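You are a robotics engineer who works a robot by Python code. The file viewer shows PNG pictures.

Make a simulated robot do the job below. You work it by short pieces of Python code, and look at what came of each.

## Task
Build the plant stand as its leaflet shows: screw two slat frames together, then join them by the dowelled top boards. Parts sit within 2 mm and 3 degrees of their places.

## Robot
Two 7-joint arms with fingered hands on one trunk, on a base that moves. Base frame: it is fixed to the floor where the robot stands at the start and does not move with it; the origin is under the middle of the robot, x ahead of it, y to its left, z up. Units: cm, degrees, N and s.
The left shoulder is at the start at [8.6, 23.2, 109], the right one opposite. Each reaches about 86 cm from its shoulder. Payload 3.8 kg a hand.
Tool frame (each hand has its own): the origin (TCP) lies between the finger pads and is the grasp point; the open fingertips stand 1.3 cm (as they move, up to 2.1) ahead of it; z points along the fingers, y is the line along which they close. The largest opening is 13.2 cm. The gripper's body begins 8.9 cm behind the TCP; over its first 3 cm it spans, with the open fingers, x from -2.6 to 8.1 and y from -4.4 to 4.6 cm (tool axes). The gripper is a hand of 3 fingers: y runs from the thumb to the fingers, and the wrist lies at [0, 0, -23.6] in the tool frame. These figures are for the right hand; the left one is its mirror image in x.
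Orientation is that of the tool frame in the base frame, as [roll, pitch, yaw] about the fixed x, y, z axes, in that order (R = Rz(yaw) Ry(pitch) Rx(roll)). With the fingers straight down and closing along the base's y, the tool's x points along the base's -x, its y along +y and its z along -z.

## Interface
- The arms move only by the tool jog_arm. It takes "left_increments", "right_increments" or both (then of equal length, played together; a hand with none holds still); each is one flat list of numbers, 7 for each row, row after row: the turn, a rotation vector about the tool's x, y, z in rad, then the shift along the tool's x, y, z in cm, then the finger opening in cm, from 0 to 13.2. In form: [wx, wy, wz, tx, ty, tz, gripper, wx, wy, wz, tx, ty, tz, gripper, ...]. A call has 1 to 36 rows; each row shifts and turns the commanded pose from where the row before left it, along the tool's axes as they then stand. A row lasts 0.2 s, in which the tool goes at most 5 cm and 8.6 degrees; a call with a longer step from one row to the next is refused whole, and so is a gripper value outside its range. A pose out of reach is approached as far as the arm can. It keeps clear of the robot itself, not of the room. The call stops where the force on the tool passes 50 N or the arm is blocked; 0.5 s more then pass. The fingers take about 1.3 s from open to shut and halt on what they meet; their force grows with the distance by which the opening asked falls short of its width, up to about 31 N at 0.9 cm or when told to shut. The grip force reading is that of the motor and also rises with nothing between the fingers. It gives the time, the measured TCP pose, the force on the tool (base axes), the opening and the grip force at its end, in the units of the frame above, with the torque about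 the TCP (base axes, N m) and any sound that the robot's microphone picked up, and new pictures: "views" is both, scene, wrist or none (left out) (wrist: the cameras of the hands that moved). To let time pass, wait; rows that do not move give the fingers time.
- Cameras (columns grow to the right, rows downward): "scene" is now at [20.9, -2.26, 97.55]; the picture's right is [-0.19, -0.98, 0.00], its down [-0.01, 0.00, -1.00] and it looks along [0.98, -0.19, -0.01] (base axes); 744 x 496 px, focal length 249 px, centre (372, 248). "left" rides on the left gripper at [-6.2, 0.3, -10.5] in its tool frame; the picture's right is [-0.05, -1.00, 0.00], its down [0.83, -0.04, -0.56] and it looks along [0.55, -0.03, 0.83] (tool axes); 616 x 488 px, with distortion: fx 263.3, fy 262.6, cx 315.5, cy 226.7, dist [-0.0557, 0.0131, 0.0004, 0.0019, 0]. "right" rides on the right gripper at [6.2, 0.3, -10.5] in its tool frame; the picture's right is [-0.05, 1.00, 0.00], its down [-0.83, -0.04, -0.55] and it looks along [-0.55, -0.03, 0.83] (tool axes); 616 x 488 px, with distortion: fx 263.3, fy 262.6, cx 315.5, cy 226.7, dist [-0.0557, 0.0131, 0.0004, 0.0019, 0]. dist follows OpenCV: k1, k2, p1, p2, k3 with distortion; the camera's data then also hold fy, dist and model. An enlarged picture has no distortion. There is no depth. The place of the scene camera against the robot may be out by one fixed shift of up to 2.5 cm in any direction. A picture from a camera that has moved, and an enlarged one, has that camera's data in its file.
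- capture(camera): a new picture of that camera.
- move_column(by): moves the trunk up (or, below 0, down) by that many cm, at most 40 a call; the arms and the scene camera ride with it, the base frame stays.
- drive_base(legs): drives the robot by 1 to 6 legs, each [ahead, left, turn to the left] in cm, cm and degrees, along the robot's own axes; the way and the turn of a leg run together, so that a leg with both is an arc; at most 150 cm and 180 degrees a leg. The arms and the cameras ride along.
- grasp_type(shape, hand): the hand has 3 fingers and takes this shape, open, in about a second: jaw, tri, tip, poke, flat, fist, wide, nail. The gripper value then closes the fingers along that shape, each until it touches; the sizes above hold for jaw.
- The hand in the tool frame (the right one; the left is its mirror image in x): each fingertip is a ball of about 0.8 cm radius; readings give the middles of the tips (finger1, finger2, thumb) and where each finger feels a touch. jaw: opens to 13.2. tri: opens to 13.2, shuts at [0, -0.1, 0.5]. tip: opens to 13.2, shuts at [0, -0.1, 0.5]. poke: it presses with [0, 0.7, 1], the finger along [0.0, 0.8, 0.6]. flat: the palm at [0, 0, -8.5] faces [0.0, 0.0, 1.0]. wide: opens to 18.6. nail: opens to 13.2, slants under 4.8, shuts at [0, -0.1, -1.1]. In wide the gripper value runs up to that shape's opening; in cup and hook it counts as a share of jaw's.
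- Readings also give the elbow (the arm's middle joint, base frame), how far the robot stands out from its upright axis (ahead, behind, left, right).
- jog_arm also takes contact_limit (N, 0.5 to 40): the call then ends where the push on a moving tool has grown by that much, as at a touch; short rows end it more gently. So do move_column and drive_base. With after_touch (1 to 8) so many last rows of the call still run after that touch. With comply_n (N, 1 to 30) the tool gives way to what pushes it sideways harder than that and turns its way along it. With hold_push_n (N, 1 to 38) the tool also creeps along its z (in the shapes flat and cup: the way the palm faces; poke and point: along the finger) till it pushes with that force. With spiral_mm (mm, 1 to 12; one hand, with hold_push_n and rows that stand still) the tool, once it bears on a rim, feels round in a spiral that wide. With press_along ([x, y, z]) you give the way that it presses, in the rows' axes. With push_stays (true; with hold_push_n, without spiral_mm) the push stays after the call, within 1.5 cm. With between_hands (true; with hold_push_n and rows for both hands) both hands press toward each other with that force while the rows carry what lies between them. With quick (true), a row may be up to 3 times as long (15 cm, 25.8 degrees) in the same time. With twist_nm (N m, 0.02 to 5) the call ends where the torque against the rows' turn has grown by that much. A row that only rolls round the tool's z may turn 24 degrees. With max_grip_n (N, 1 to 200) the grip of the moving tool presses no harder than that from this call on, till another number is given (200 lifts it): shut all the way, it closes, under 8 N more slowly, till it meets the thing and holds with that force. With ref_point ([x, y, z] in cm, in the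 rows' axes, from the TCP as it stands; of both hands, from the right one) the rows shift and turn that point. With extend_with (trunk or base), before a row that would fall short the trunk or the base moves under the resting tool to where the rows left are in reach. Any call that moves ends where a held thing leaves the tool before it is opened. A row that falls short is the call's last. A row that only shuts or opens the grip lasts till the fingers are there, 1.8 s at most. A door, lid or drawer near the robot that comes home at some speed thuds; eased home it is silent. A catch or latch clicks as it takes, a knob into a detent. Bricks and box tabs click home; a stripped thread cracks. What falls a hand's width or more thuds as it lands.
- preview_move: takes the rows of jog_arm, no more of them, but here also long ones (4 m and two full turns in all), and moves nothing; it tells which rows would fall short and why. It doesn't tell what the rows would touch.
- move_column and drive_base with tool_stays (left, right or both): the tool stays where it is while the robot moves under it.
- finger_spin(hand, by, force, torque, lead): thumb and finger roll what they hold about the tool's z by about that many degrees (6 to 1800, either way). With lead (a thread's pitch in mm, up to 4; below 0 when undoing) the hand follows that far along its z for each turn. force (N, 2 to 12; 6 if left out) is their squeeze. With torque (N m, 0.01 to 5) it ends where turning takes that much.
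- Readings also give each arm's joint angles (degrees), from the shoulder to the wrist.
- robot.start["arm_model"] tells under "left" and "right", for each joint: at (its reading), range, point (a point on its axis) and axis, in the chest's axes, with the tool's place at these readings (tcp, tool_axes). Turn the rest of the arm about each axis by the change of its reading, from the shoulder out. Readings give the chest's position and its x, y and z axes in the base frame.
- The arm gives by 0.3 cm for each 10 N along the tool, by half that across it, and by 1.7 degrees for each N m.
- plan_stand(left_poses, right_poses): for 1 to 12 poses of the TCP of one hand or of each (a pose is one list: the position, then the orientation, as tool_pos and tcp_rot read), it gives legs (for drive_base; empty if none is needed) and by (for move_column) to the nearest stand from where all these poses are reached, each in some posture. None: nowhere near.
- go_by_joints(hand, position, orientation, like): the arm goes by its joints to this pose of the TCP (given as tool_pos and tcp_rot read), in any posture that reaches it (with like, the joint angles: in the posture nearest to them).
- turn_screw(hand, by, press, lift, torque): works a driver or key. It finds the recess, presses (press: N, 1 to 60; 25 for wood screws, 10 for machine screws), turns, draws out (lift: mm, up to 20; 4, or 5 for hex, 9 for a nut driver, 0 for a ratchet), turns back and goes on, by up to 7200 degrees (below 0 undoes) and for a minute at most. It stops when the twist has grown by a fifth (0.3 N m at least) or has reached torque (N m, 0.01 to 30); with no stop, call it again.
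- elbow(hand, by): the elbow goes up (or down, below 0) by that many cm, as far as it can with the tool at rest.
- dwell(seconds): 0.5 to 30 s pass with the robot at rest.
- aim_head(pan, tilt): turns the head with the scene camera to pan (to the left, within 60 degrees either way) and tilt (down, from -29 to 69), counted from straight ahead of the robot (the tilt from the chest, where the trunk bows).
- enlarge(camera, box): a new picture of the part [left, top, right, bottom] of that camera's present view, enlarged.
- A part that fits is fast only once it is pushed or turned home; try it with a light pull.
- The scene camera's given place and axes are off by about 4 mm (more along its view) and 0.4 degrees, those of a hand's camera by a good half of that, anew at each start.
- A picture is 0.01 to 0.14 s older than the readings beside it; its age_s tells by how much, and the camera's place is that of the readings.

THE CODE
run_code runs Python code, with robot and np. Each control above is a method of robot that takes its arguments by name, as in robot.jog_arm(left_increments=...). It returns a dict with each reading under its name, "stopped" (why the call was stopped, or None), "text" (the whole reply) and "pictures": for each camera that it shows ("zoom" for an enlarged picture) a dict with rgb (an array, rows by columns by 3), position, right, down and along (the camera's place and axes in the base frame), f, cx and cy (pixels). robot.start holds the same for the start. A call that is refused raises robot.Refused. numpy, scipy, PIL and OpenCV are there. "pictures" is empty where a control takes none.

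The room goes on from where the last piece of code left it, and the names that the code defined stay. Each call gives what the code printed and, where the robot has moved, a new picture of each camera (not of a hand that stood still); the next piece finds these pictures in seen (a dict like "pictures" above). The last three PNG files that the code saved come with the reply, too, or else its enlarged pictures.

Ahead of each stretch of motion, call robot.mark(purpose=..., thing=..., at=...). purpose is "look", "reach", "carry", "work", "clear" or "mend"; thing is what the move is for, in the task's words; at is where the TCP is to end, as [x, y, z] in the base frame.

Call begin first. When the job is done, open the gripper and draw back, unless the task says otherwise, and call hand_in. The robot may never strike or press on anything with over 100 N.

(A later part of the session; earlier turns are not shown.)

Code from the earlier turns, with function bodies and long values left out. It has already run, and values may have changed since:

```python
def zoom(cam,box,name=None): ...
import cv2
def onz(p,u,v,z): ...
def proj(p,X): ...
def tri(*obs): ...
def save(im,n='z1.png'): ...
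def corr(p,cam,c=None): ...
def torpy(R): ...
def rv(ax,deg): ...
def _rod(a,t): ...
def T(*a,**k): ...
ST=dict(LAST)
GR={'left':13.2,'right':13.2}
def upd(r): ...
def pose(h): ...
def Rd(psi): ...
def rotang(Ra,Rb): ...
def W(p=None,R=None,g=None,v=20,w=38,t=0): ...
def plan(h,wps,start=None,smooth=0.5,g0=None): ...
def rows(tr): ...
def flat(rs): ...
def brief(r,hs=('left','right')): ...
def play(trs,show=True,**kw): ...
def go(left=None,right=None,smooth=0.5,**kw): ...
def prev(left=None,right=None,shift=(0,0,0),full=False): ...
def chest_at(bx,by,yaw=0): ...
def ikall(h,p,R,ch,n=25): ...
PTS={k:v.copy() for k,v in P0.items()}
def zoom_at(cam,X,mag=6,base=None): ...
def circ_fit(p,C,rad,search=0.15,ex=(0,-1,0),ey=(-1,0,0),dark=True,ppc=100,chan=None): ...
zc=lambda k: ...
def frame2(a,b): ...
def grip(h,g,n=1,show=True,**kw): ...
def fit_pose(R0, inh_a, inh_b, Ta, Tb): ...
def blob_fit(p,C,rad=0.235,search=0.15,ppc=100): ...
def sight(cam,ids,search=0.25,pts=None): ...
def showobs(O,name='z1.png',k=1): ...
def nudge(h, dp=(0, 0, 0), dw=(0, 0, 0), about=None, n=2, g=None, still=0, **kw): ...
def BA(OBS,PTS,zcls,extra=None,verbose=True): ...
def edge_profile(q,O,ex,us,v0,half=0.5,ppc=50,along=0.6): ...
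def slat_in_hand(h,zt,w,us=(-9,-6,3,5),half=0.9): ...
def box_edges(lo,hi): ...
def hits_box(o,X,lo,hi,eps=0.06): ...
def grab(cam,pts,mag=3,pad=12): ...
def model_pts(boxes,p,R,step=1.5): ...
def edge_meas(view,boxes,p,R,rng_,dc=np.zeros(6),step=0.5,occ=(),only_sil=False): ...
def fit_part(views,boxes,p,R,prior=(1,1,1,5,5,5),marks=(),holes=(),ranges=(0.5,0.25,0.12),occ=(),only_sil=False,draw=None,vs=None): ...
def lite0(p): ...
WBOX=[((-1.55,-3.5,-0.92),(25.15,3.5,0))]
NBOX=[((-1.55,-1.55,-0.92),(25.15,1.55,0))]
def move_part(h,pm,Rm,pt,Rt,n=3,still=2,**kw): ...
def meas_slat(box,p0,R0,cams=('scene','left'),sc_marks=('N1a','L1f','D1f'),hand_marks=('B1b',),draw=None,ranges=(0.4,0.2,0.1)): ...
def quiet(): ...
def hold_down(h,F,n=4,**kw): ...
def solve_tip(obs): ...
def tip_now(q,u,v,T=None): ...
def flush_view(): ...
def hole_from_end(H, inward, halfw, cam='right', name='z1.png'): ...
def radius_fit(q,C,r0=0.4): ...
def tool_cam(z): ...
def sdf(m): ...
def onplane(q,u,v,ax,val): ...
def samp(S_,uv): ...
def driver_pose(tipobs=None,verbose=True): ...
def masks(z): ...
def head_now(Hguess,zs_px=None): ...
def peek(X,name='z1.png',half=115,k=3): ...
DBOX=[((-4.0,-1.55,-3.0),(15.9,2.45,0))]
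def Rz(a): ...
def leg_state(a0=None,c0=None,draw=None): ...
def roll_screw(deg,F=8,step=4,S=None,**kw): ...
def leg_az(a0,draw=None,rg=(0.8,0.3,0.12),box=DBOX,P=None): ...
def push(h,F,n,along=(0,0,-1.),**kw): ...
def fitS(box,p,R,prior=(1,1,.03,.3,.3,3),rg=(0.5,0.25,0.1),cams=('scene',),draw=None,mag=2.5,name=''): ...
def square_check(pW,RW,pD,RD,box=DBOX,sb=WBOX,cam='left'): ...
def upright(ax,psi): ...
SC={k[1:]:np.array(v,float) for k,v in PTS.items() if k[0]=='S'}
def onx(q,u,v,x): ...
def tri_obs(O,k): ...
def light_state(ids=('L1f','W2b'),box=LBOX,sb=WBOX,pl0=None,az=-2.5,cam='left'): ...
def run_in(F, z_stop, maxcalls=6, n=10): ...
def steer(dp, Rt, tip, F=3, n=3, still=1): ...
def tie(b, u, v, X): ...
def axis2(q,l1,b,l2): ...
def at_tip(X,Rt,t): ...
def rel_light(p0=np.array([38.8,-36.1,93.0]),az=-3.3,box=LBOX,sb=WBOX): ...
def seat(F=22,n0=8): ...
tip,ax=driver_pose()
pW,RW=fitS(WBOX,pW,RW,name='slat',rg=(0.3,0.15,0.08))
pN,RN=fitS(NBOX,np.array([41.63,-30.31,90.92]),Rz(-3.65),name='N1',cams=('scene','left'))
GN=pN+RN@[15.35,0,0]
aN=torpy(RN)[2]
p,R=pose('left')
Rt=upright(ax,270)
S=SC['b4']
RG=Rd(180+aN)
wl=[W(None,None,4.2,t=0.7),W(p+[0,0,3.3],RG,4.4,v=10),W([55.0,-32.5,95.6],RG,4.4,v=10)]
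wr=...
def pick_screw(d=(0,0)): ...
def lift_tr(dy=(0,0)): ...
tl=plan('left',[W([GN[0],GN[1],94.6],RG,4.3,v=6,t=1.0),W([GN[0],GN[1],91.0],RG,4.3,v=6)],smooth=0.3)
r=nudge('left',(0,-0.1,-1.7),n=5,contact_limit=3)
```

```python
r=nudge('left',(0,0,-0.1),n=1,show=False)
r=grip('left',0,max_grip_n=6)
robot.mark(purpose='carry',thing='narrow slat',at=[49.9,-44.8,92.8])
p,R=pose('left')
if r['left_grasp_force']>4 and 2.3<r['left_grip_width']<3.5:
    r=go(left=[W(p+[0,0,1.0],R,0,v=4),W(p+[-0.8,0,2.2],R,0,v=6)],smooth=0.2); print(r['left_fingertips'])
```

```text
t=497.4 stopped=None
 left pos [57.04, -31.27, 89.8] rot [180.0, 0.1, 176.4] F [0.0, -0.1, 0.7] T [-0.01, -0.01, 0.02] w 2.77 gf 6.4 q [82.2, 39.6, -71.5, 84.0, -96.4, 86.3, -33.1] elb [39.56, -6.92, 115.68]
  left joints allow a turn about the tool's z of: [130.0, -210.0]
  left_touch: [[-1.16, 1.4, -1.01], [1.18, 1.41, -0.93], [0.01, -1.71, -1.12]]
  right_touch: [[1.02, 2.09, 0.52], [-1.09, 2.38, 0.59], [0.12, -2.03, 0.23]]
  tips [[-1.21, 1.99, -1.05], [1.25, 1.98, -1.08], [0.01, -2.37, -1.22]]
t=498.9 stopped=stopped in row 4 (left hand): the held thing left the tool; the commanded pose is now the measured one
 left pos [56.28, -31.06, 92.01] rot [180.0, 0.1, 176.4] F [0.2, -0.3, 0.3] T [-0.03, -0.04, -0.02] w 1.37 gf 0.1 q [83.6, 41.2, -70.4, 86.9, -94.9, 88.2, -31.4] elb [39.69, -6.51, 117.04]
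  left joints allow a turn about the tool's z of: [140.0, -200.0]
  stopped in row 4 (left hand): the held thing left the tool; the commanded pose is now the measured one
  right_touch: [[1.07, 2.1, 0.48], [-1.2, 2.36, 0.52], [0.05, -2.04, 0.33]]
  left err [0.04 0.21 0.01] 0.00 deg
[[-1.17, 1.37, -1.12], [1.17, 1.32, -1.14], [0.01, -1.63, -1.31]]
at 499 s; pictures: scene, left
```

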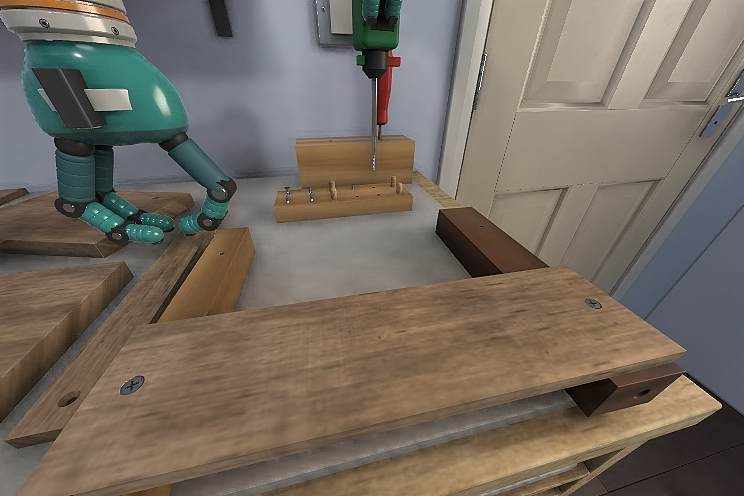

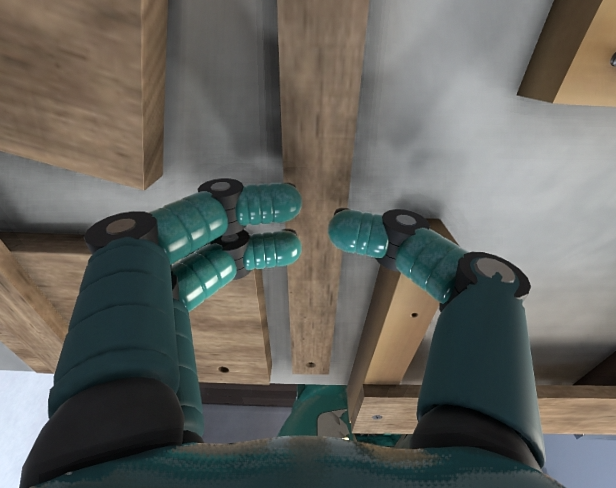

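```python
pN,RN=fitS(NBOX,pN+[-0.3,0,0],RN,name='N1',cams=('scene','left'),rg=(0.6,0.3,0.1)); aN=torpy(RN)[2]
C=pN+RN@[11.78,0,0]; s0=(56.9-pN[0]); GN=pN+RN@[s0,0,0]; print(C,GN)
robot.mark(purpose='mend',thing='narrow slat',at=[float(GN[0]),float(GN[1]),89.8])
RG=Rd(180+aN)
r=go(left=[W([GN[0],GN[1],91.6],RG,4.1,t=0.7),W([GN[0],GN[1]-0.05,90.2],RG,4.1,v=4)],smooth=0.2,show=False)
r=nudge('left',(0,0,-0.6),n=3,contact_limit=3)
r=grip('left',0,max_grip_n=5)
D=np.array([56.9-C[0],-0.9,0.05]); p,R=pose('left')
r=go(left=[W(p+D,R,0,v=5)],smooth=0.3)
pN,RN=fitS(NBOX,pN+D*[1,1,0],RN,name='N1',cams=('scene','left'),rg=(0.6,0.3,0.1)); aN=torpy(RN)[2]; print(pN+RN@[11.78,0,0])
```

```text
fit n [97, 87] mad [0.01, 0.003] sd [0.03 0.04 0.03 0.24 0.09 0.08] view corr [[0.0, -0.0, -0.0, 0.0, -0.0, 0.0], [-0.01, -0.01, 0.04, -0.02, 0.01, -0.02]]
N1 [ 41.18 -30.7   90.92] [-0.02 -0.03 -2.18]
[ 52.95 -31.15  90.93] [ 56.89 -31.3   90.93]
t=501.9 stopped=None
 left pos [56.93, -31.57, 89.78] rot [-180.0, 0.0, 177.7] F [-0.7, -0.5, 0.2] T [0.02, 0.0, 0.02] w 4.07 gf 0.0 q [82.3, 39.2, -71.5, 83.7, -96.4, 86.4, -31.8] elb [39.85, -7.46, 115.42]
  left joints allow a turn about the tool's z of: [140.0, -200.0]
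  left_touch: [-, [1.08, 2.41, -0.22], -]
  right_touch: [[1.11, 2.04, 0.49], [-1.19, 2.46, 0.63], [0.14, -2.0, 0.33]]
  left err [ 0.12 -0.04  0.25] 0.10 deg
t=503.1 stopped=None
 left pos [56.93, -31.55, 89.79] rot [-180.0, 0.0, 177.7] F [0.9, 0.3, 0.3] T [0.0, 0.02, 0.02] w 2.83 gf 5.0 q [82.3, 39.2, -71.5, 83.8, -96.4, 86.4, -31.8] elb [39.85, -7.46, 115.42]
  left joints allow a turn about the tool's z of: [140.0, -200.0]
  left_touch: [[-1.16, 1.42, -1.11], [1.26, 1.4, -1.11], [-0.01, -1.68, -1.12]]
  right_touch: [[1.11, 2.09, 0.55], [-1.22, 2.36, 0.6], [0.11, -1.96, 0.23]]
  tips [[-1.22, 2.09, -1.09], [1.11, 2.12, -1.13], [-0.03, -2.5, -1.27]]
t=504.7 stopped=None
 left pos [60.84, -32.44, 89.86] rot [-180.0, 0.3, 178.0] F [0.2, -0.7, -0.1] T [0.02, -0.01, -0.01] w 2.69 gf 5.4 q [84.4, 33.7, -71.6, 70.8, -96.1, 86.0, -38.5] elb [40.36, -10.09, 115.51]
  left joints allow a turn about the tool's z of: [130.0, -210.0]
  left_touch: [[-1.19, 1.43, -1.16], [1.25, 1.45, -1.09], [0.0, -1.63, -1.05]]
  right_touch: [[1.14, 2.15, 0.5], [-1.23, 2.38, 0.6], [0.01, -2.01, 0.31]]
  left err [-0.04  0.01  0.02] 0.42 deg
fit n [69, 92] mad [0.007, 0.004] sd [0.04 0.04 0.03 0.27 0.07 0.08] view corr [[-0.0, -0.0, -0.0, 0.0, -0.0, 0.0], [0.01, -0.05, 0.09, -0.08, -0.01, 0.01]]
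N1 [ 45.1  -31.97  90.92] [-0.16 -0.22 -1.89]
[ 56.88 -32.35  90.96]
at 505 s; pictures: scene, left, 1235_zoom.png, 1237_zoom.png, 1238_zoom.png
```

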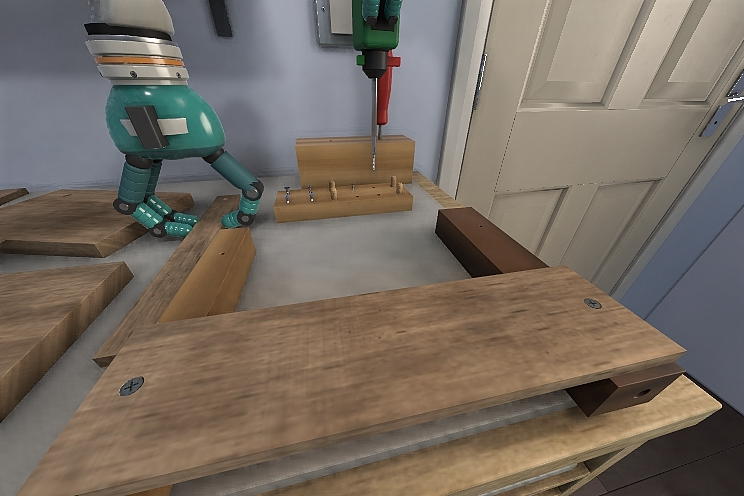

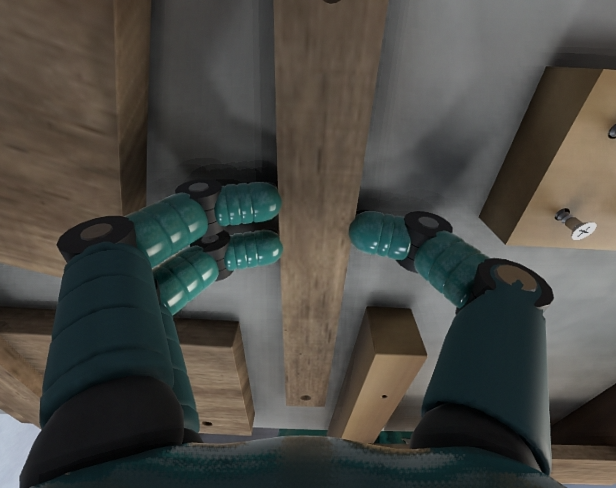

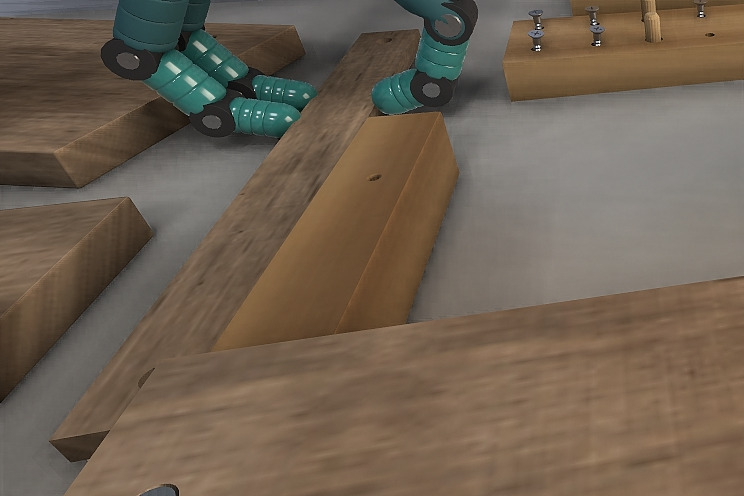

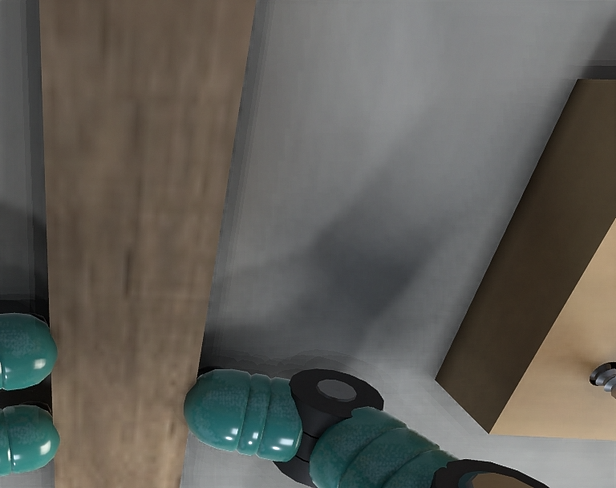

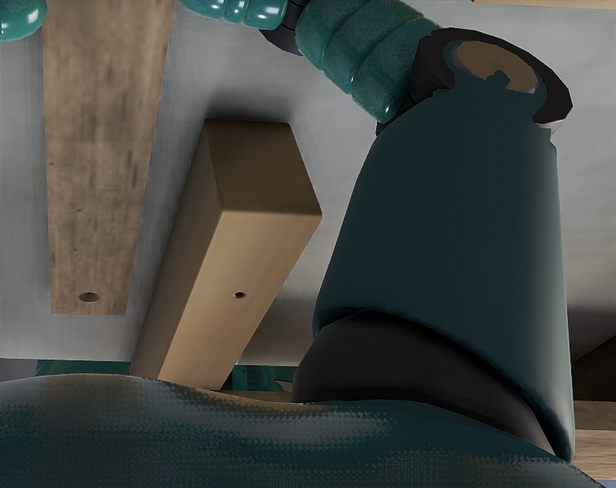

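```python
C=pN+RN@[11.78,0,0]; RG=rv([1,0,0],1.5)@Rd(180+aN); print(RG@[0,-1,0])
p,R=pose('left')
r=go(left=[W(p+[0,0,0.2],R,3.9,t=0.5),W([C[0]+0.05,C[1],90.1],RG,3.9,v=6)],smooth=0.2,show=False)
r=push('left',3,4); brief(r,('left',)); print(r['left_fingertips'])
GR['left']=0; r=push('left',3,2,max_grip_n=6); brief(r,('left',)); print(r['left_fingertips'])
p,R=pose('left'); print([ (p+R@np.array(t)).round(2) for t in r['left_fingertips']])
```

```text
[-0.03 -1.   -0.03]
t=508.6 stopped=None
 left pos [56.89, -32.23, 89.72] rot [178.6, 0.0, 178.1] F [-0.9, 0.2, 3.4] T [-0.03, 0.01, 0.0] w 3.73 gf 0.0 q [83.2, 37.4, -72.3, 82.6, -96.7, 87.2, -30.5] elb [40.03, -8.31, 115.61]
  left joints allow a turn about the tool's z of: [140.0, -200.0]
  left_touch: [-, [0.99, 2.31, -0.23], [0.05, -2.87, -0.37]]
  right_touch: [[1.06, 2.04, 0.51], [-1.19, 2.44, 0.64], [0.04, -2.08, 0.24]]
[[-1.23, 2.72, -1.06], [1.2, 2.66, -1.13], [-0.03, -2.89, -1.14]]
t=509.5 stopped=None
 left pos [56.91, -32.22, 89.69] rot [178.7, 0.0, 178.1] F [0.0, -0.3, 2.3] T [-0.02, 0.01, 0.0] w 2.87 gf 6.0 q [83.2, 37.4, -72.2, 82.6, -96.7, 87.2, -30.6] elb [40.03, -8.31, 115.61]
  left joints allow a turn about the tool's z of: [140.0, -200.0]
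  left_touch: [[-1.17, 1.39, -1.13], [1.05, 1.5, -0.76], [0.07, -2.21, -0.62]]
  right_touch: [[1.03, 2.1, 0.41], [-1.19, 2.5, 0.53], [0.13, -2.03, 0.35]]
[[-1.22, 2.09, -1.21], [1.18, 2.07, -1.08], [-0.09, -2.59, -1.22]]
[array([ 58.2 , -30.2 ,  90.95]), array([ 55.8 , -30.14,  90.82]), array([ 56.91, -34.84,  90.85])]
at 510 s; pictures: scene, left
```

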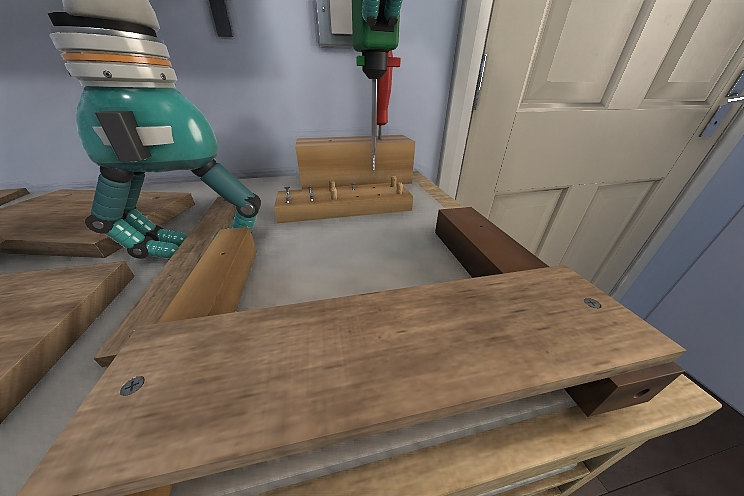

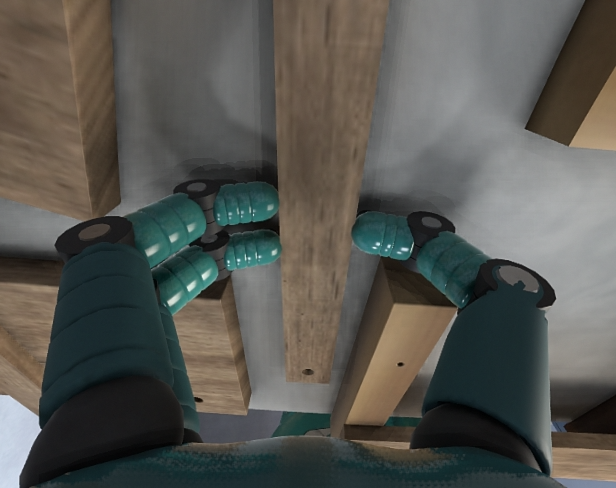

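```python
PTS['D1f']=np.array([48.95,-60.2,93.0]); PTS['L1f']=np.array([50.3,-36.65,93.0])
O=sight('scene',['L1f','D1f'],0.4)+sight('left',['L1f'],0.4)+sight('right',['D1f'],0.4); showobs(O,'z3.png',2); print([o['X'] for o in O])
print(tri_obs(O,'L1f'),tri_obs(O,'D1f'))
pW,RW=fitS(WBOX,pW,RW,name='slat',rg=(0.3,0.15,0.08))
robot.mark(purpose='carry',thing='narrow slat',at=[49.6,-48.4,92.8])
p,R=pose('left')
r=play({'left':[(p+[0,0,dz],R,0) for dz in(0,0.3,0.8,1.4,2.0)]}); print(r['left_fingertips'])
```

```text
0 L1f s88 -0.06 -0.08 | 1 D1f s88 -0.03 -0.02 | 2 L1f l89 -0.15 -0.18 | 3 D1f r90 -0.02 0.04
[array([ 50.24, -36.73,  93.  ]), array([ 48.92, -60.22,  93.  ]), array([ 50.15, -36.83,  93.  ]), array([ 48.93, -60.16,  93.  ])]
(array([ 50.19, -36.79,  93.03]), [0.033, 0.033]) (array([ 48.91, -60.18,  93.  ]), [0.025, 0.025])
fit n [174] mad [0.003] sd [0.02 0.03 0.02 0.09 0.11 0.06] view corr [[0.0, -0.0, -0.0, 0.0, 0.0, -0.0]]
slat [ 37.48 -59.42  93.94] [-0.04  0.06 86.78]
t=510.8 stopped=None
 left pos [56.8, -32.31, 91.58] rot [178.5, -0.1, 178.0] F [-0.3, 0.6, -0.5] T [-0.01, -0.01, 0.02] w 2.68 gf 6.5 q [84.7, 38.1, -71.4, 83.3, -95.4, 88.9, -30.2] elb [40.31, -8.05, 116.76]
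  left joints allow a turn about the tool's z of: [140.0, -200.0]
  left_touch: [[-1.28, 1.42, -1.1], [1.17, 1.38, -1.09], [-0.05, -1.68, -1.05]]
  right_touch: [[1.12, 2.12, 0.47], [-1.14, 2.38, 0.59], [0.13, -1.99, 0.28]]
  left err [-0.11 -0.09 -0.11] 0.25 deg
[[-1.22, 2.09, -1.21], [1.18, 2.07, -1.08], [-0.03, -2.36, -1.18]]
at 511 s; pictures: scene, left, z3.png
```

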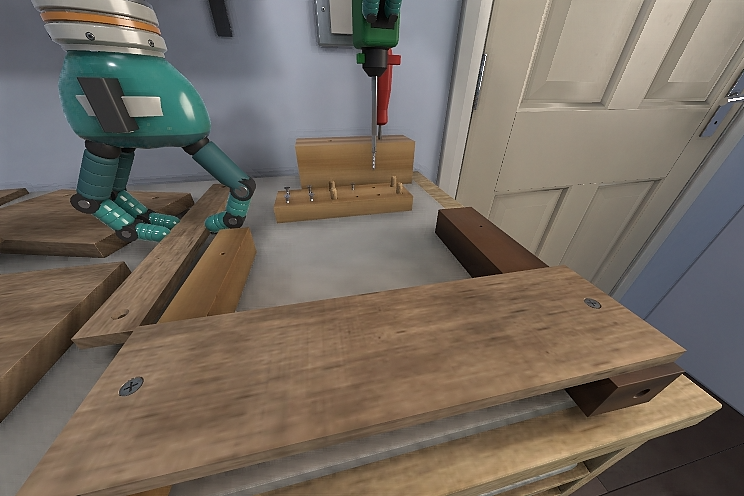

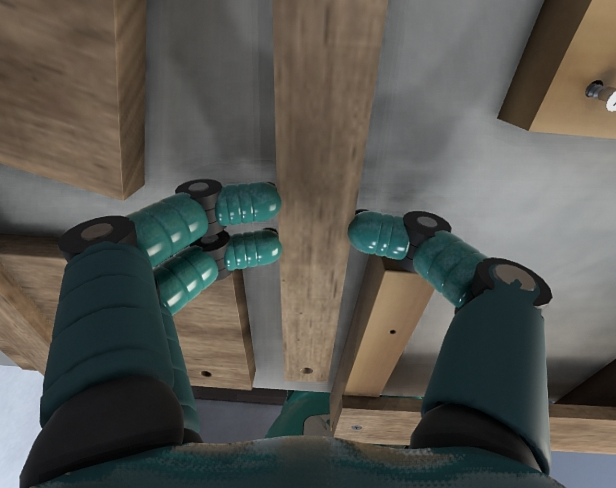

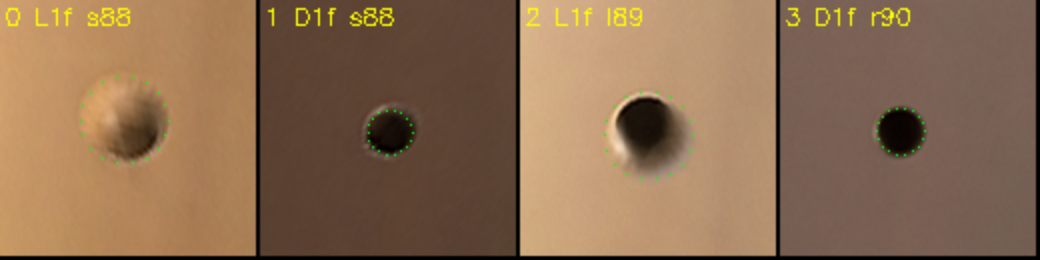

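```python
Df=np.array([48.92,-60.20,93.0]); Lf=np.array([50.22,-36.75,93.0])
pN,RN=fitS(NBOX,pN+[0,0,1.9],RN,name='N1',cams=('scene','left'),prior=(1,1,1,3,3,3),rg=(0.6,0.3,0.1))
p,R=pose('left'); Rrel=R.T@RN; prel=R.T@(pN-p); print(prel,torpy(Rrel))
ex,ey,aF=frame2(Df,Lf); RNt=Rz(aF); pNt=(Df+Lf)/2-ex*11.775+[0,0,0.92]
Rh=RNt@Rrel.T; ph=pNt-Rh@prel; print(ph,torpy(Rh))
wl=[W([55.3,-32.8,94.8],R,0,v=8),W([51,-44,94.8],rv([0,0,1],65)@R,0,v=12,w=34),W(ph+[0,0,1.8],Rh,0,v=10,w=34),W(ph+[0,0,0.5],Rh,0,v=4)]
r=go(left=wl,smooth=0.5)
p,R=pose('left')
pN,RN=fitS(NBOX,p+R@prel,R@Rrel,name='N1',cams=('scene','left'),prior=(1,1,1,3,3,3),rg=(0.4,0.2,0.1),draw='z1.png'); print(pN-pNt,pN+RN@[23.55,0,0]-pNt-ex*23.55)
```

```text
fit n [115, 77] mad [0.012, 0.003] sd [0.05 0.05 0.05 0.39 0.09 0.09] view corr [[0.0, -0.0, 0.0, 0.0, -0.0, -0.0], [-0.09, 0.01, 0.03, -0.05, -0.08, 0.07]]
N1 [ 45.09 -31.92  92.72] [ 1.52 -0.1  -2.  ]
[11.72  0.01 -1.12] [-179.98    0.2   179.99]
[ 49.57 -48.54  92.76] [-179.98   -0.2   -93.18]
t=515.2 stopped=None
 left pos [49.85, -48.52, 93.09] rot [179.9, -0.2, -93.1] F [-0.3, 0.0, 0.0] T [0.0, 0.0, 0.01] w 2.68 gf 6.4 q [90.6, 18.3, -70.7, 80.8, -96.1, 90.9, 76.6] elb [41.52, -19.71, 116.52]
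  left joints allow a turn about the tool's z of: [240.0, -100.0]
  left_touch: [[-1.17, 1.43, -1.1], [1.16, 1.36, -1.07], [-0.01, -1.69, -1.18]]
  right_touch: [[1.1, 2.09, 0.44], [-1.16, 2.43, 0.6], [0.11, -2.02, 0.34]]
  left err [ 0.28  0.02 -0.17] 0.14 deg
fit n [133, 74] mad [0.011, 0.004] sd [0.03 0.03 0.02 0.08 0.22 0.12] view corr [[-0.0, 0.0, -0.0, -0.0, -0.0, -0.0], [0.2, 0.05, 0.02, -0.04, 0.05, 0.03]]
N1 [ 49.14 -60.28  94.33] [ 0.22 -0.2  86.87]
[ 0.22 -0.05  0.41] [ 0.21 -0.05  0.49]
at 515 s; pictures: scene, left, z1.png
```

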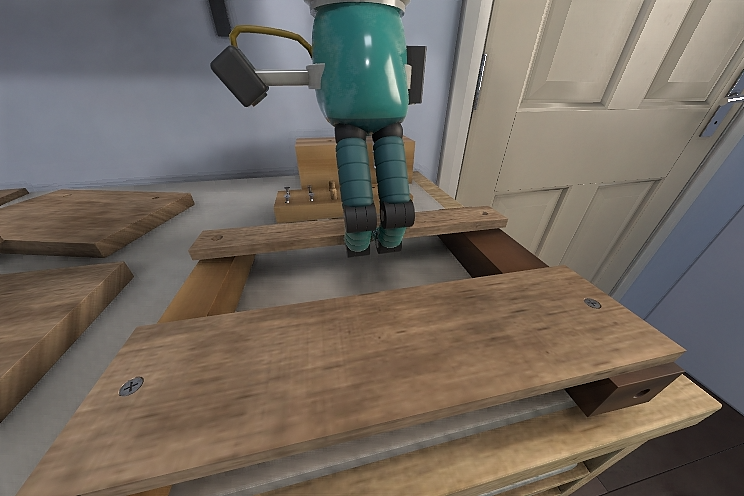

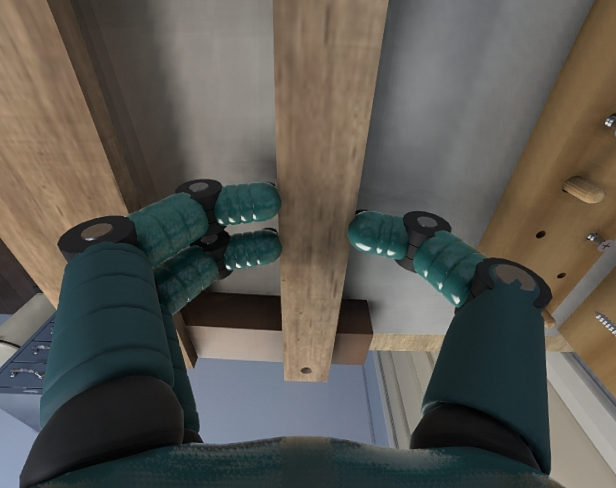

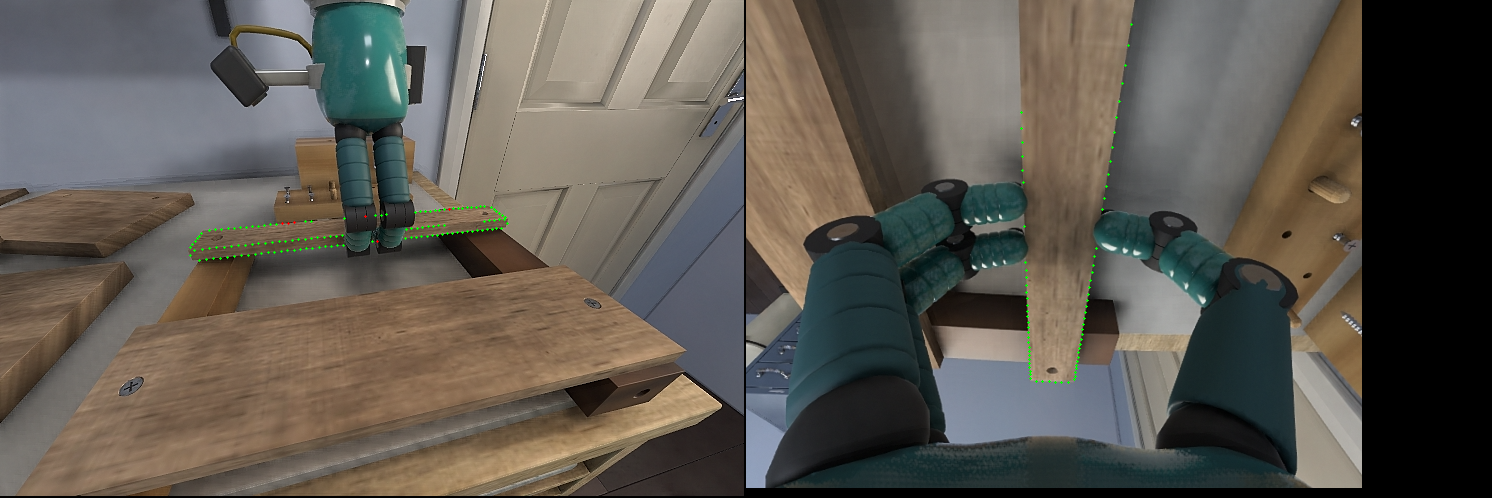

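```python
r=nudge('left',(-0.22,0.07,-0.42),n=2,still=1)
def slat_check(pN,RN,pD,RD,box=NBOX,lbox=DBOX,s=11.43,cam='left'):
    pN,RN=fitS(box,pN,RN,name='slat',prior=(1,1,.3,1,1,3),rg=(0.3,0.15,0.08))
    V=grab(cam,np.vstack([model_pts(lbox,pD,RD),model_pts(box,pN,RN)]),2.5)
    a=fit_part([V],box,pN,RN,prior=(1,1,.02,.1,.1,3),ranges=(0.4,0.2,0.1),vs=[1e-4]*6); b=fit_part([V],lbox,pD,RD,prior=(1,1,.01,.05,.05,1),ranges=(0.4,0.2,0.1),vs=[1e-4]*6,draw='z2.png')
    print('hand cam: hole a - pilot',a[0]-(b[0]+b[1]@[s,0,0]),'az',torpy(a[1])[2],torpy(b[1])[2])
    return pN,RN
pD=Df-Rz(-3.4)@[11.43,0,0]; RD=Rz(-3.4)
pN,RN=slat_check(pNt,RNt,pD,RD)
PTS['N1a']=pN; PTS['N1b']=pN+RN@[23.55,0,0]
O=sight('scene',['N1a','N1b'],0.3); print([o['X'] for o in O],O[0]['X']-Df,O[1]['X']-Lf,ST['left_force'])
```

```text
t=516.0 stopped=None
 left pos [49.43, -48.48, 92.78] rot [179.9, -0.2, -93.1] F [-0.7, -0.2, -1.0] T [-0.01, -0.03, -0.01] w 2.68 gf 5.8 q [90.1, 18.3, -71.0, 81.4, -96.5, 90.5, 77.0] elb [41.36, -19.51, 116.28]
  left joints allow a turn about the tool's z of: [250.0, -100.0]
  left_touch: [[-1.24, 1.44, -1.14], [1.25, 1.41, -1.14], [0.05, -1.63, -1.1]]
  right_touch: [[1.09, 2.07, 0.53], [-1.12, 2.4, 0.61], [0.06, -2.02, 0.35]]
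  left err [-0.2  -0.03  0.11] 0.00 deg
fit n [142] mad [0.006] sd [0.07 0.07 0.04 0.25 0.21 0.42] view corr [[0.0, 0.0, 0.0, 0.0, -0.0, 0.0]]
slat [ 48.89 -60.19  93.95] [ 0.24  0.09 86.52]
fit n [78] mad [0.006] sd [0.01 0.05 0.02 0.08 0.1  0.04] view corr [[-0.0, -0.0, 0.0, 0.0, -0.0, -0.0]]
fit n [70] mad [0.011] sd [0.01 0.03 0.01 0.05 0.05 0.16] view corr [[-0.0, 0.0, -0.0, -0.0, -0.0, -0.0]]
hand cam: hole a - pilot [-0.11  0.08  0.99] az 86.80377855558132 -3.8271844338178873
[array([ 48.86, -60.2 ,  93.95]), array([ 50.29, -36.65,  93.91])] [-0.06 -0.    0.95] [0.07 0.1  0.91] [-0.7, -0.2, -1.0]
at 516 s; pictures: scene, left, z2.png
```

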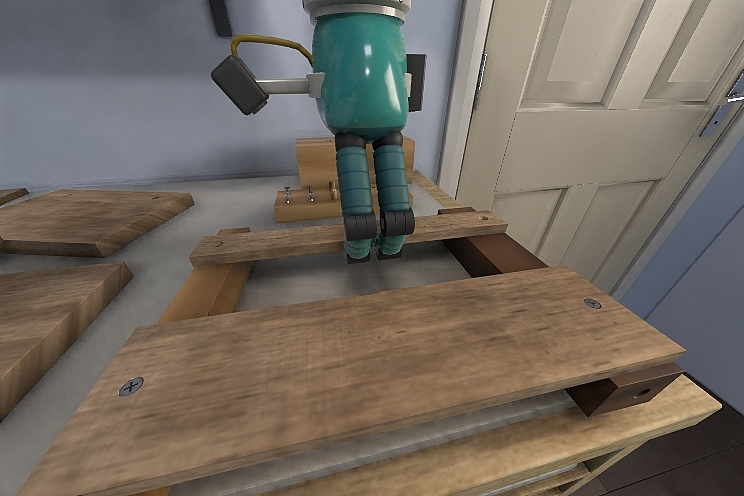

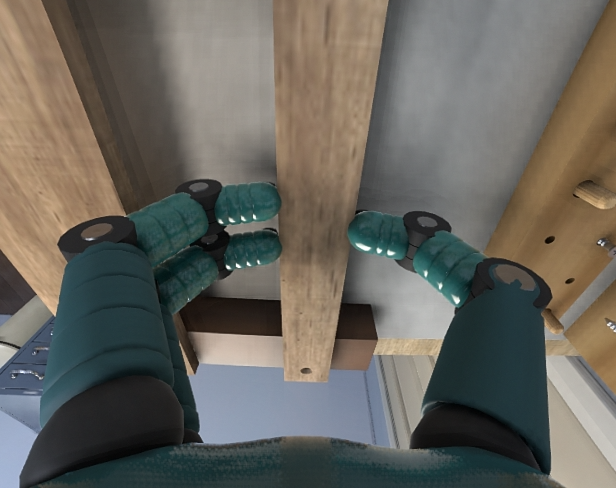

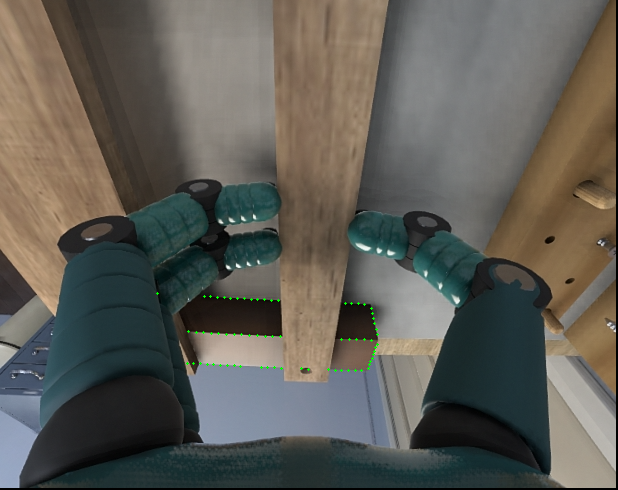

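```python
robot.mark(purpose='carry',thing='screw',at=[48.9,-60.2,111.0])
tip,ax=driver_pose(); PT=tip+2.2*ax; Rt=upright(ax,270); Ha=Df+[0,0,0.92]
p,R=pose('left')
wr=[W([60,-59,112.0],Rt,0,v=14),W(Ha+[1.6,0,0.8]-Rt@PT,Rt,0,v=14)]
r=go(left=[W(p+[0.08,-0.03,-0.05],R,0,t=0.4)],right=wr,smooth=0.5)
zr=zoom_at('right',Ha); save(zr['rgb'],'z2.png'); q=peek(Ha+[0.8,0,0.5],half=120,k=3); zl=zoom_at('left',Ha+[0.8,0,0.3]); save(zl['rgb'],'z3.png')
```

```text
driver shift [ 0.22  0.22 -1.17 -0.03 -1.48 -5.39] tip [-0.38 -0.07 14.47] axis deg [-1.31 -0.74] rms 2.46
t=519.1 stopped=None
 left pos [49.64, -48.67, 92.67] rot [179.9, -0.2, -93.1] F [0.1, 0.0, -0.4] T [0.0, 0.0, -0.01] w 2.67 gf 6.1 q [90.1, 18.2, -71.0, 80.9, -96.5, 90.4, 76.6] elb [41.4, -19.67, 116.48]
 right pos [50.68, -60.27, 111.56] rot [179.5, -1.3, -90.2] F [-0.3, -1.0, -3.0] T [0.02, 0.01, -0.01] w 3.82 gf 31.1 q [102.2, 64.7, -69.3, 100.4, -72.1, 100.4, 60.3] elb [33.59, -83.83, 129.57]
  left joints allow a turn about the tool's z of: [240.0, -100.0]
  right joints allow a turn about the tool's z of: [110.0, -230.0]
  left_touch: [[-1.03, 1.36, -1.1], [1.19, 1.45, -1.09], [-0.03, -1.7, -1.1]]
  right_touch: [[1.07, 2.12, 0.48], [-1.2, 2.28, 0.67], [0.03, -2.02, 0.28]]
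  left err [ 0.13 -0.16 -0.06] 0.00 deg
  right err [ 0.04 -0.02  0.16] 0.32 deg
at 519 s; pictures: scene, right, z2.png, z1.png, z3.png
```

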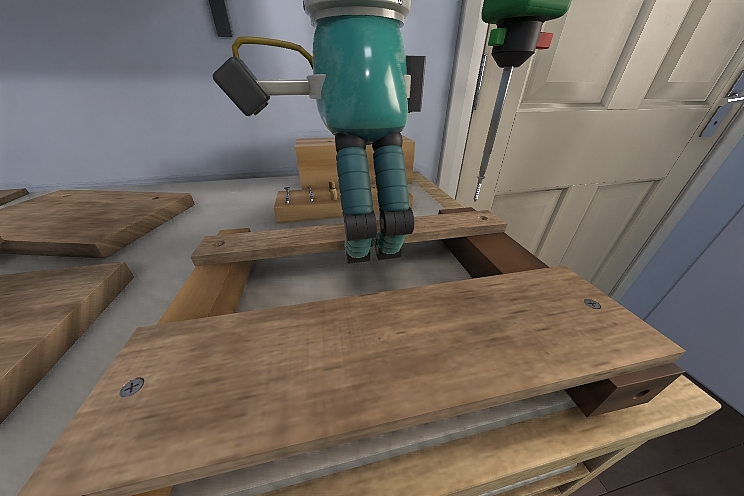

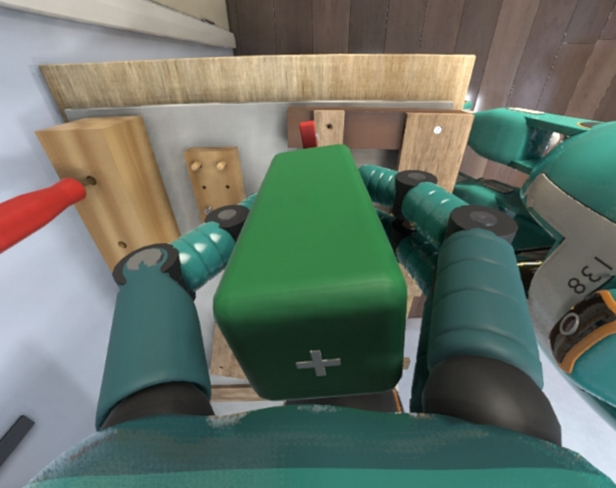

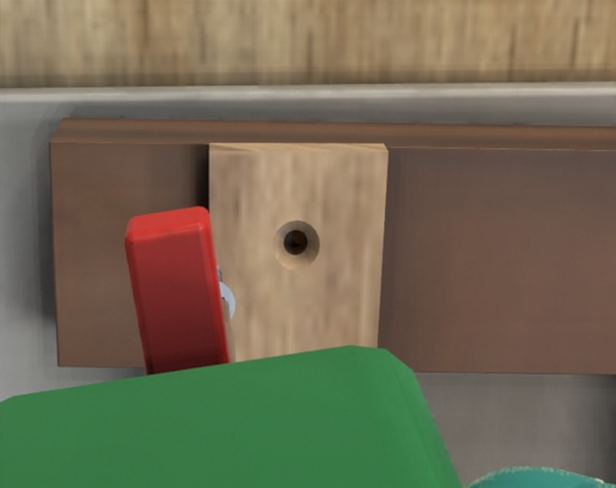

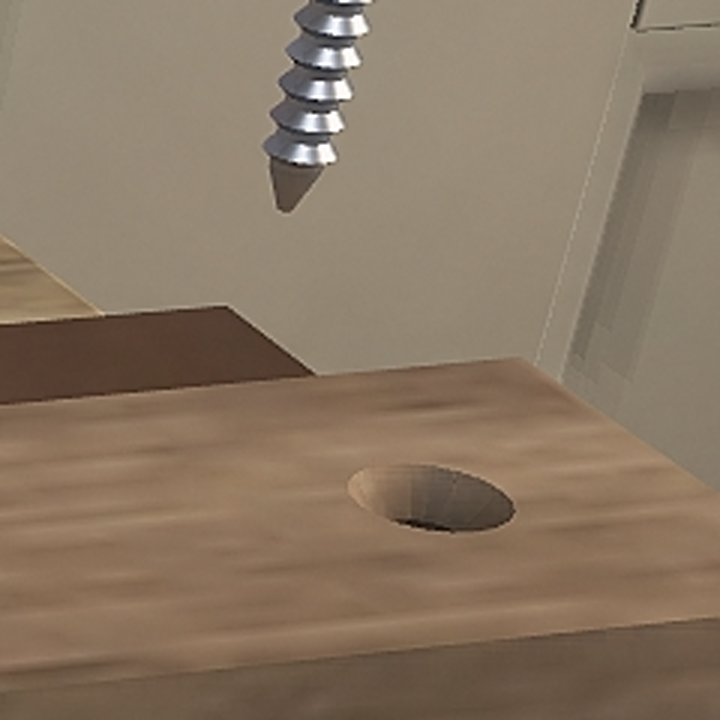

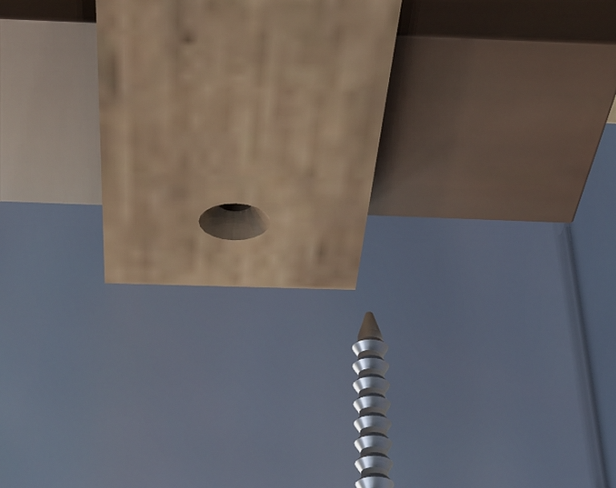

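```python
b=corr(zl,'left'); Ho=onz(q,431,497,93.93); b2=tie(b,234,222,Ho); Tp=tri((q,284,211),(b2,369,312)); print(Ho,Tp,axis2(q,((284,211),(331,20)),b2,((369,312),(374,484))))
c=corr(zr,'right'); c2=tie(c,297,245,Ho)
im=zr['rgb'][205:285,257:337].astype(float); im=(255*np.clip(im/160,0,1)**0.55).astype(np.uint8); im=cv2.resize(im,None,fx=8,fy=8,interpolation=cv2.INTER_CUBIC)
for X,r_,col in((Ho-[0,0,0.92],0.13,(0,255,0)),(Ho-[0,0,0.92],0.225,(255,255,0)),(Ho,0.4,(0,200,255))):
    for u,v in proj(c2,[X+r_*np.array([np.cos(t),np.sin(t),0]) for t in np.linspace(0,6.28,24)]): cv2.circle(im,(int((u-257+.5)*8),int((v-205+.5)*8)),2,col,-1)
save(im,'z1.png')
```

```text
[ 49.01 -60.26  93.93] (array([ 50.54, -60.12,  94.97]), [0.001, 0.001]) [-0.01  0.    1.  ]
at 519 s; pictures: z1.png
```

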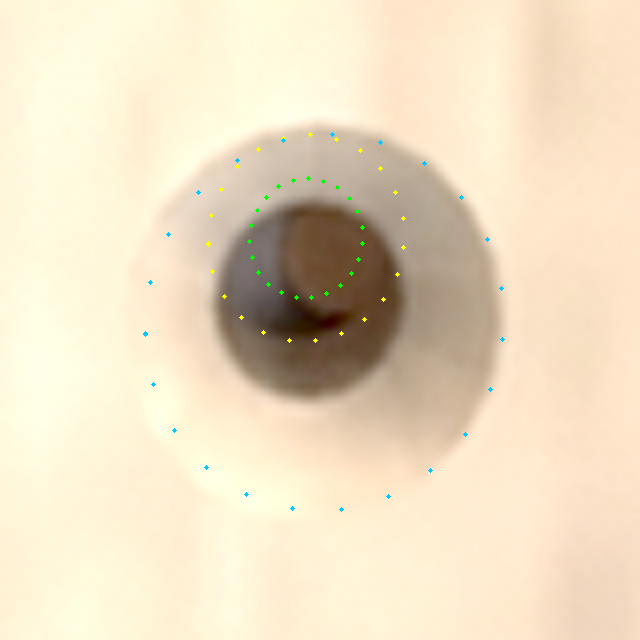

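```python
robot.mark(purpose='work',thing='screw',at=[49.05,-60.35,108.2])
Pil=np.array([48.93,-60.22,93.0]); p,R=pose('left'); pr,Rr=pose('right'); PT=Rr.T@(Tp[0]-pr); d=Pil-Tp[0]
r=go(left=[W(p+[-0.06,0.03,0],R,0,t=0.4)],right=[W(pr+[d[0],d[1],-0.3],Rr,0,v=4),W(pr+[d[0],d[1],-0.75],Rr,0,v=3)],smooth=0.2,show=False)
q=peek(Ha+[0,0,0.3],half=100,k=4); zl=zoom_at('left',Ha+[0,0,0.3]); save(zl['rgb'],'z2.png'); print(proj(q,[48.93,-60.22,94.22]))
```

```text
[[406.89 401.54]]
at 520 s; pictures: scene, right, z1.png, z2.png
```

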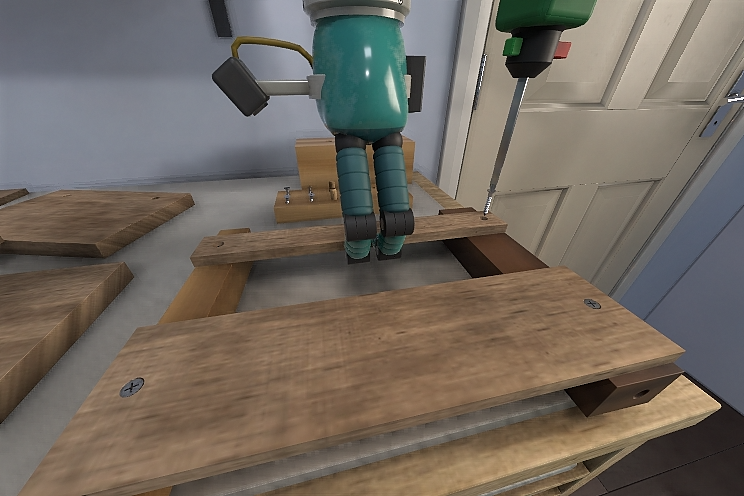

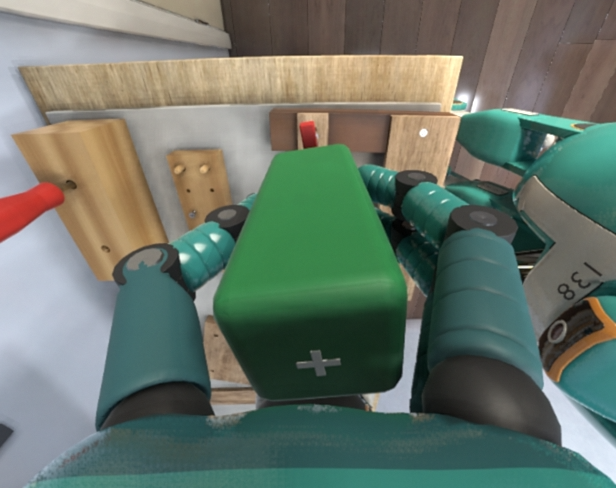

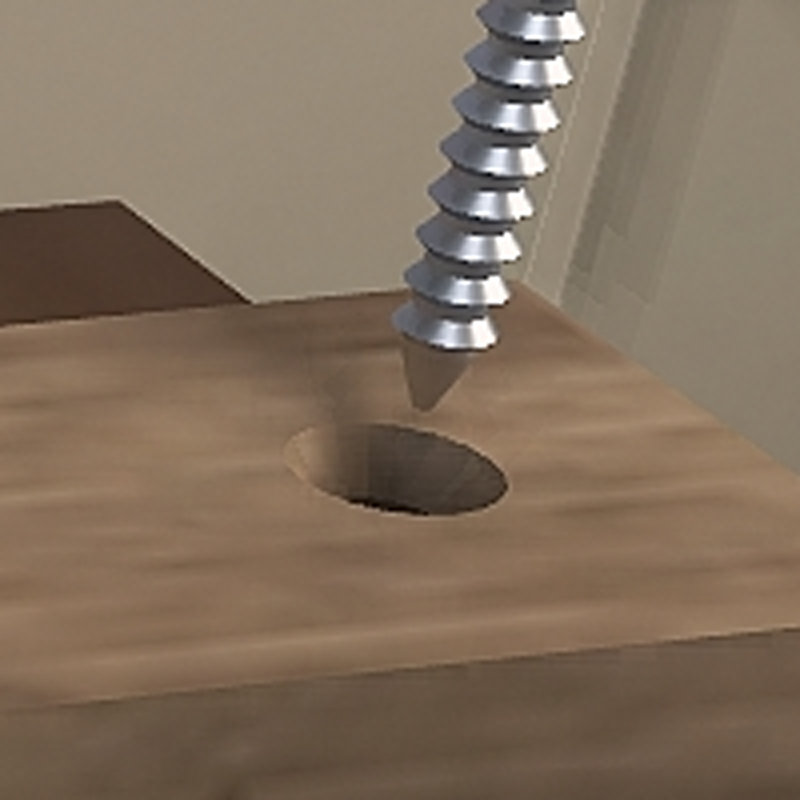

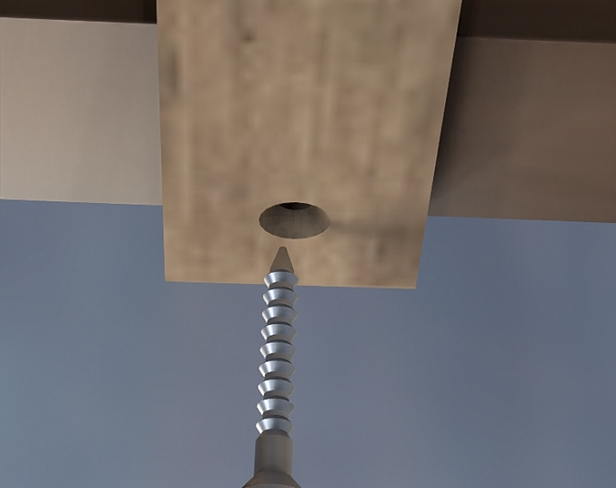

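```python
b=corr(zl,'left'); Ho=onz(q,397,469,93.93); b2=tie(b,295,220,Ho); Tp=tri((q,424,411),(b2,282,247)); print(Ho,Tp)
d=Pil-Tp[0]; print(d); pr,Rr=pose('right'); PT=Rr.T@(Tp[0]-pr)
r=play({'right':[(pr,Rr,0),(pr+[d[0],d[1],-0.15],Rr,0),(pr+[d[0],d[1],-0.6],Rr,0)]},show=False)
r=nudge('right',(0,0,-1.3),n=6,contact_limit=2.5); p,R=pose('right'); print('point',p+R@PT)
q=peek(Ha+[0,0,0.6],half=100,k=4); zl=zoom_at('left',Ha+[0,0,0.5]); save(zl['rgb'],'z2.png')
```

```text
[ 48.91 -60.24  93.93] (array([ 48.77, -60.17,  94.26]), [0.005, 0.005])
[ 0.16 -0.05 -1.26]
t=522.9 stopped=stopped in row 6 (right hand): the force on the tool changed by as much as was asked; the commanded pose now lies on the row's line, as far along as the tool got
 right pos [49.04, -60.41, 109.47] rot [179.5, -1.3, -90.2] F [1.1, 0.6, -3.2] T [0.04, 0.01, -0.01] w 3.82 gf 31.0 q [99.7, 66.5, -69.4, 105.8, -73.0, 97.9, 62.9] elb [33.03, -84.8, 128.93]
  right joints allow a turn about the tool's z of: [110.0, -230.0]
  stopped in row 6 (right hand): the force on the tool changed by as much as was asked; the commanded pose now lies on the row's line, as far along as the tool got
  left_touch: [[-1.09, 1.39, -1.14], [1.17, 1.39, -1.09], [-0.01, -1.62, -1.06]]
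  right_touch: [[1.12, 2.15, 0.39], [-1.13, 2.31, 0.65], [0.0, -2.04, 0.35]]
  right err [ 0.08 -0.13  0.41] 0.00 deg
point [ 48.94 -60.3   92.76]
at 523 s; pictures: scene, right, z1.png, z2.png
```

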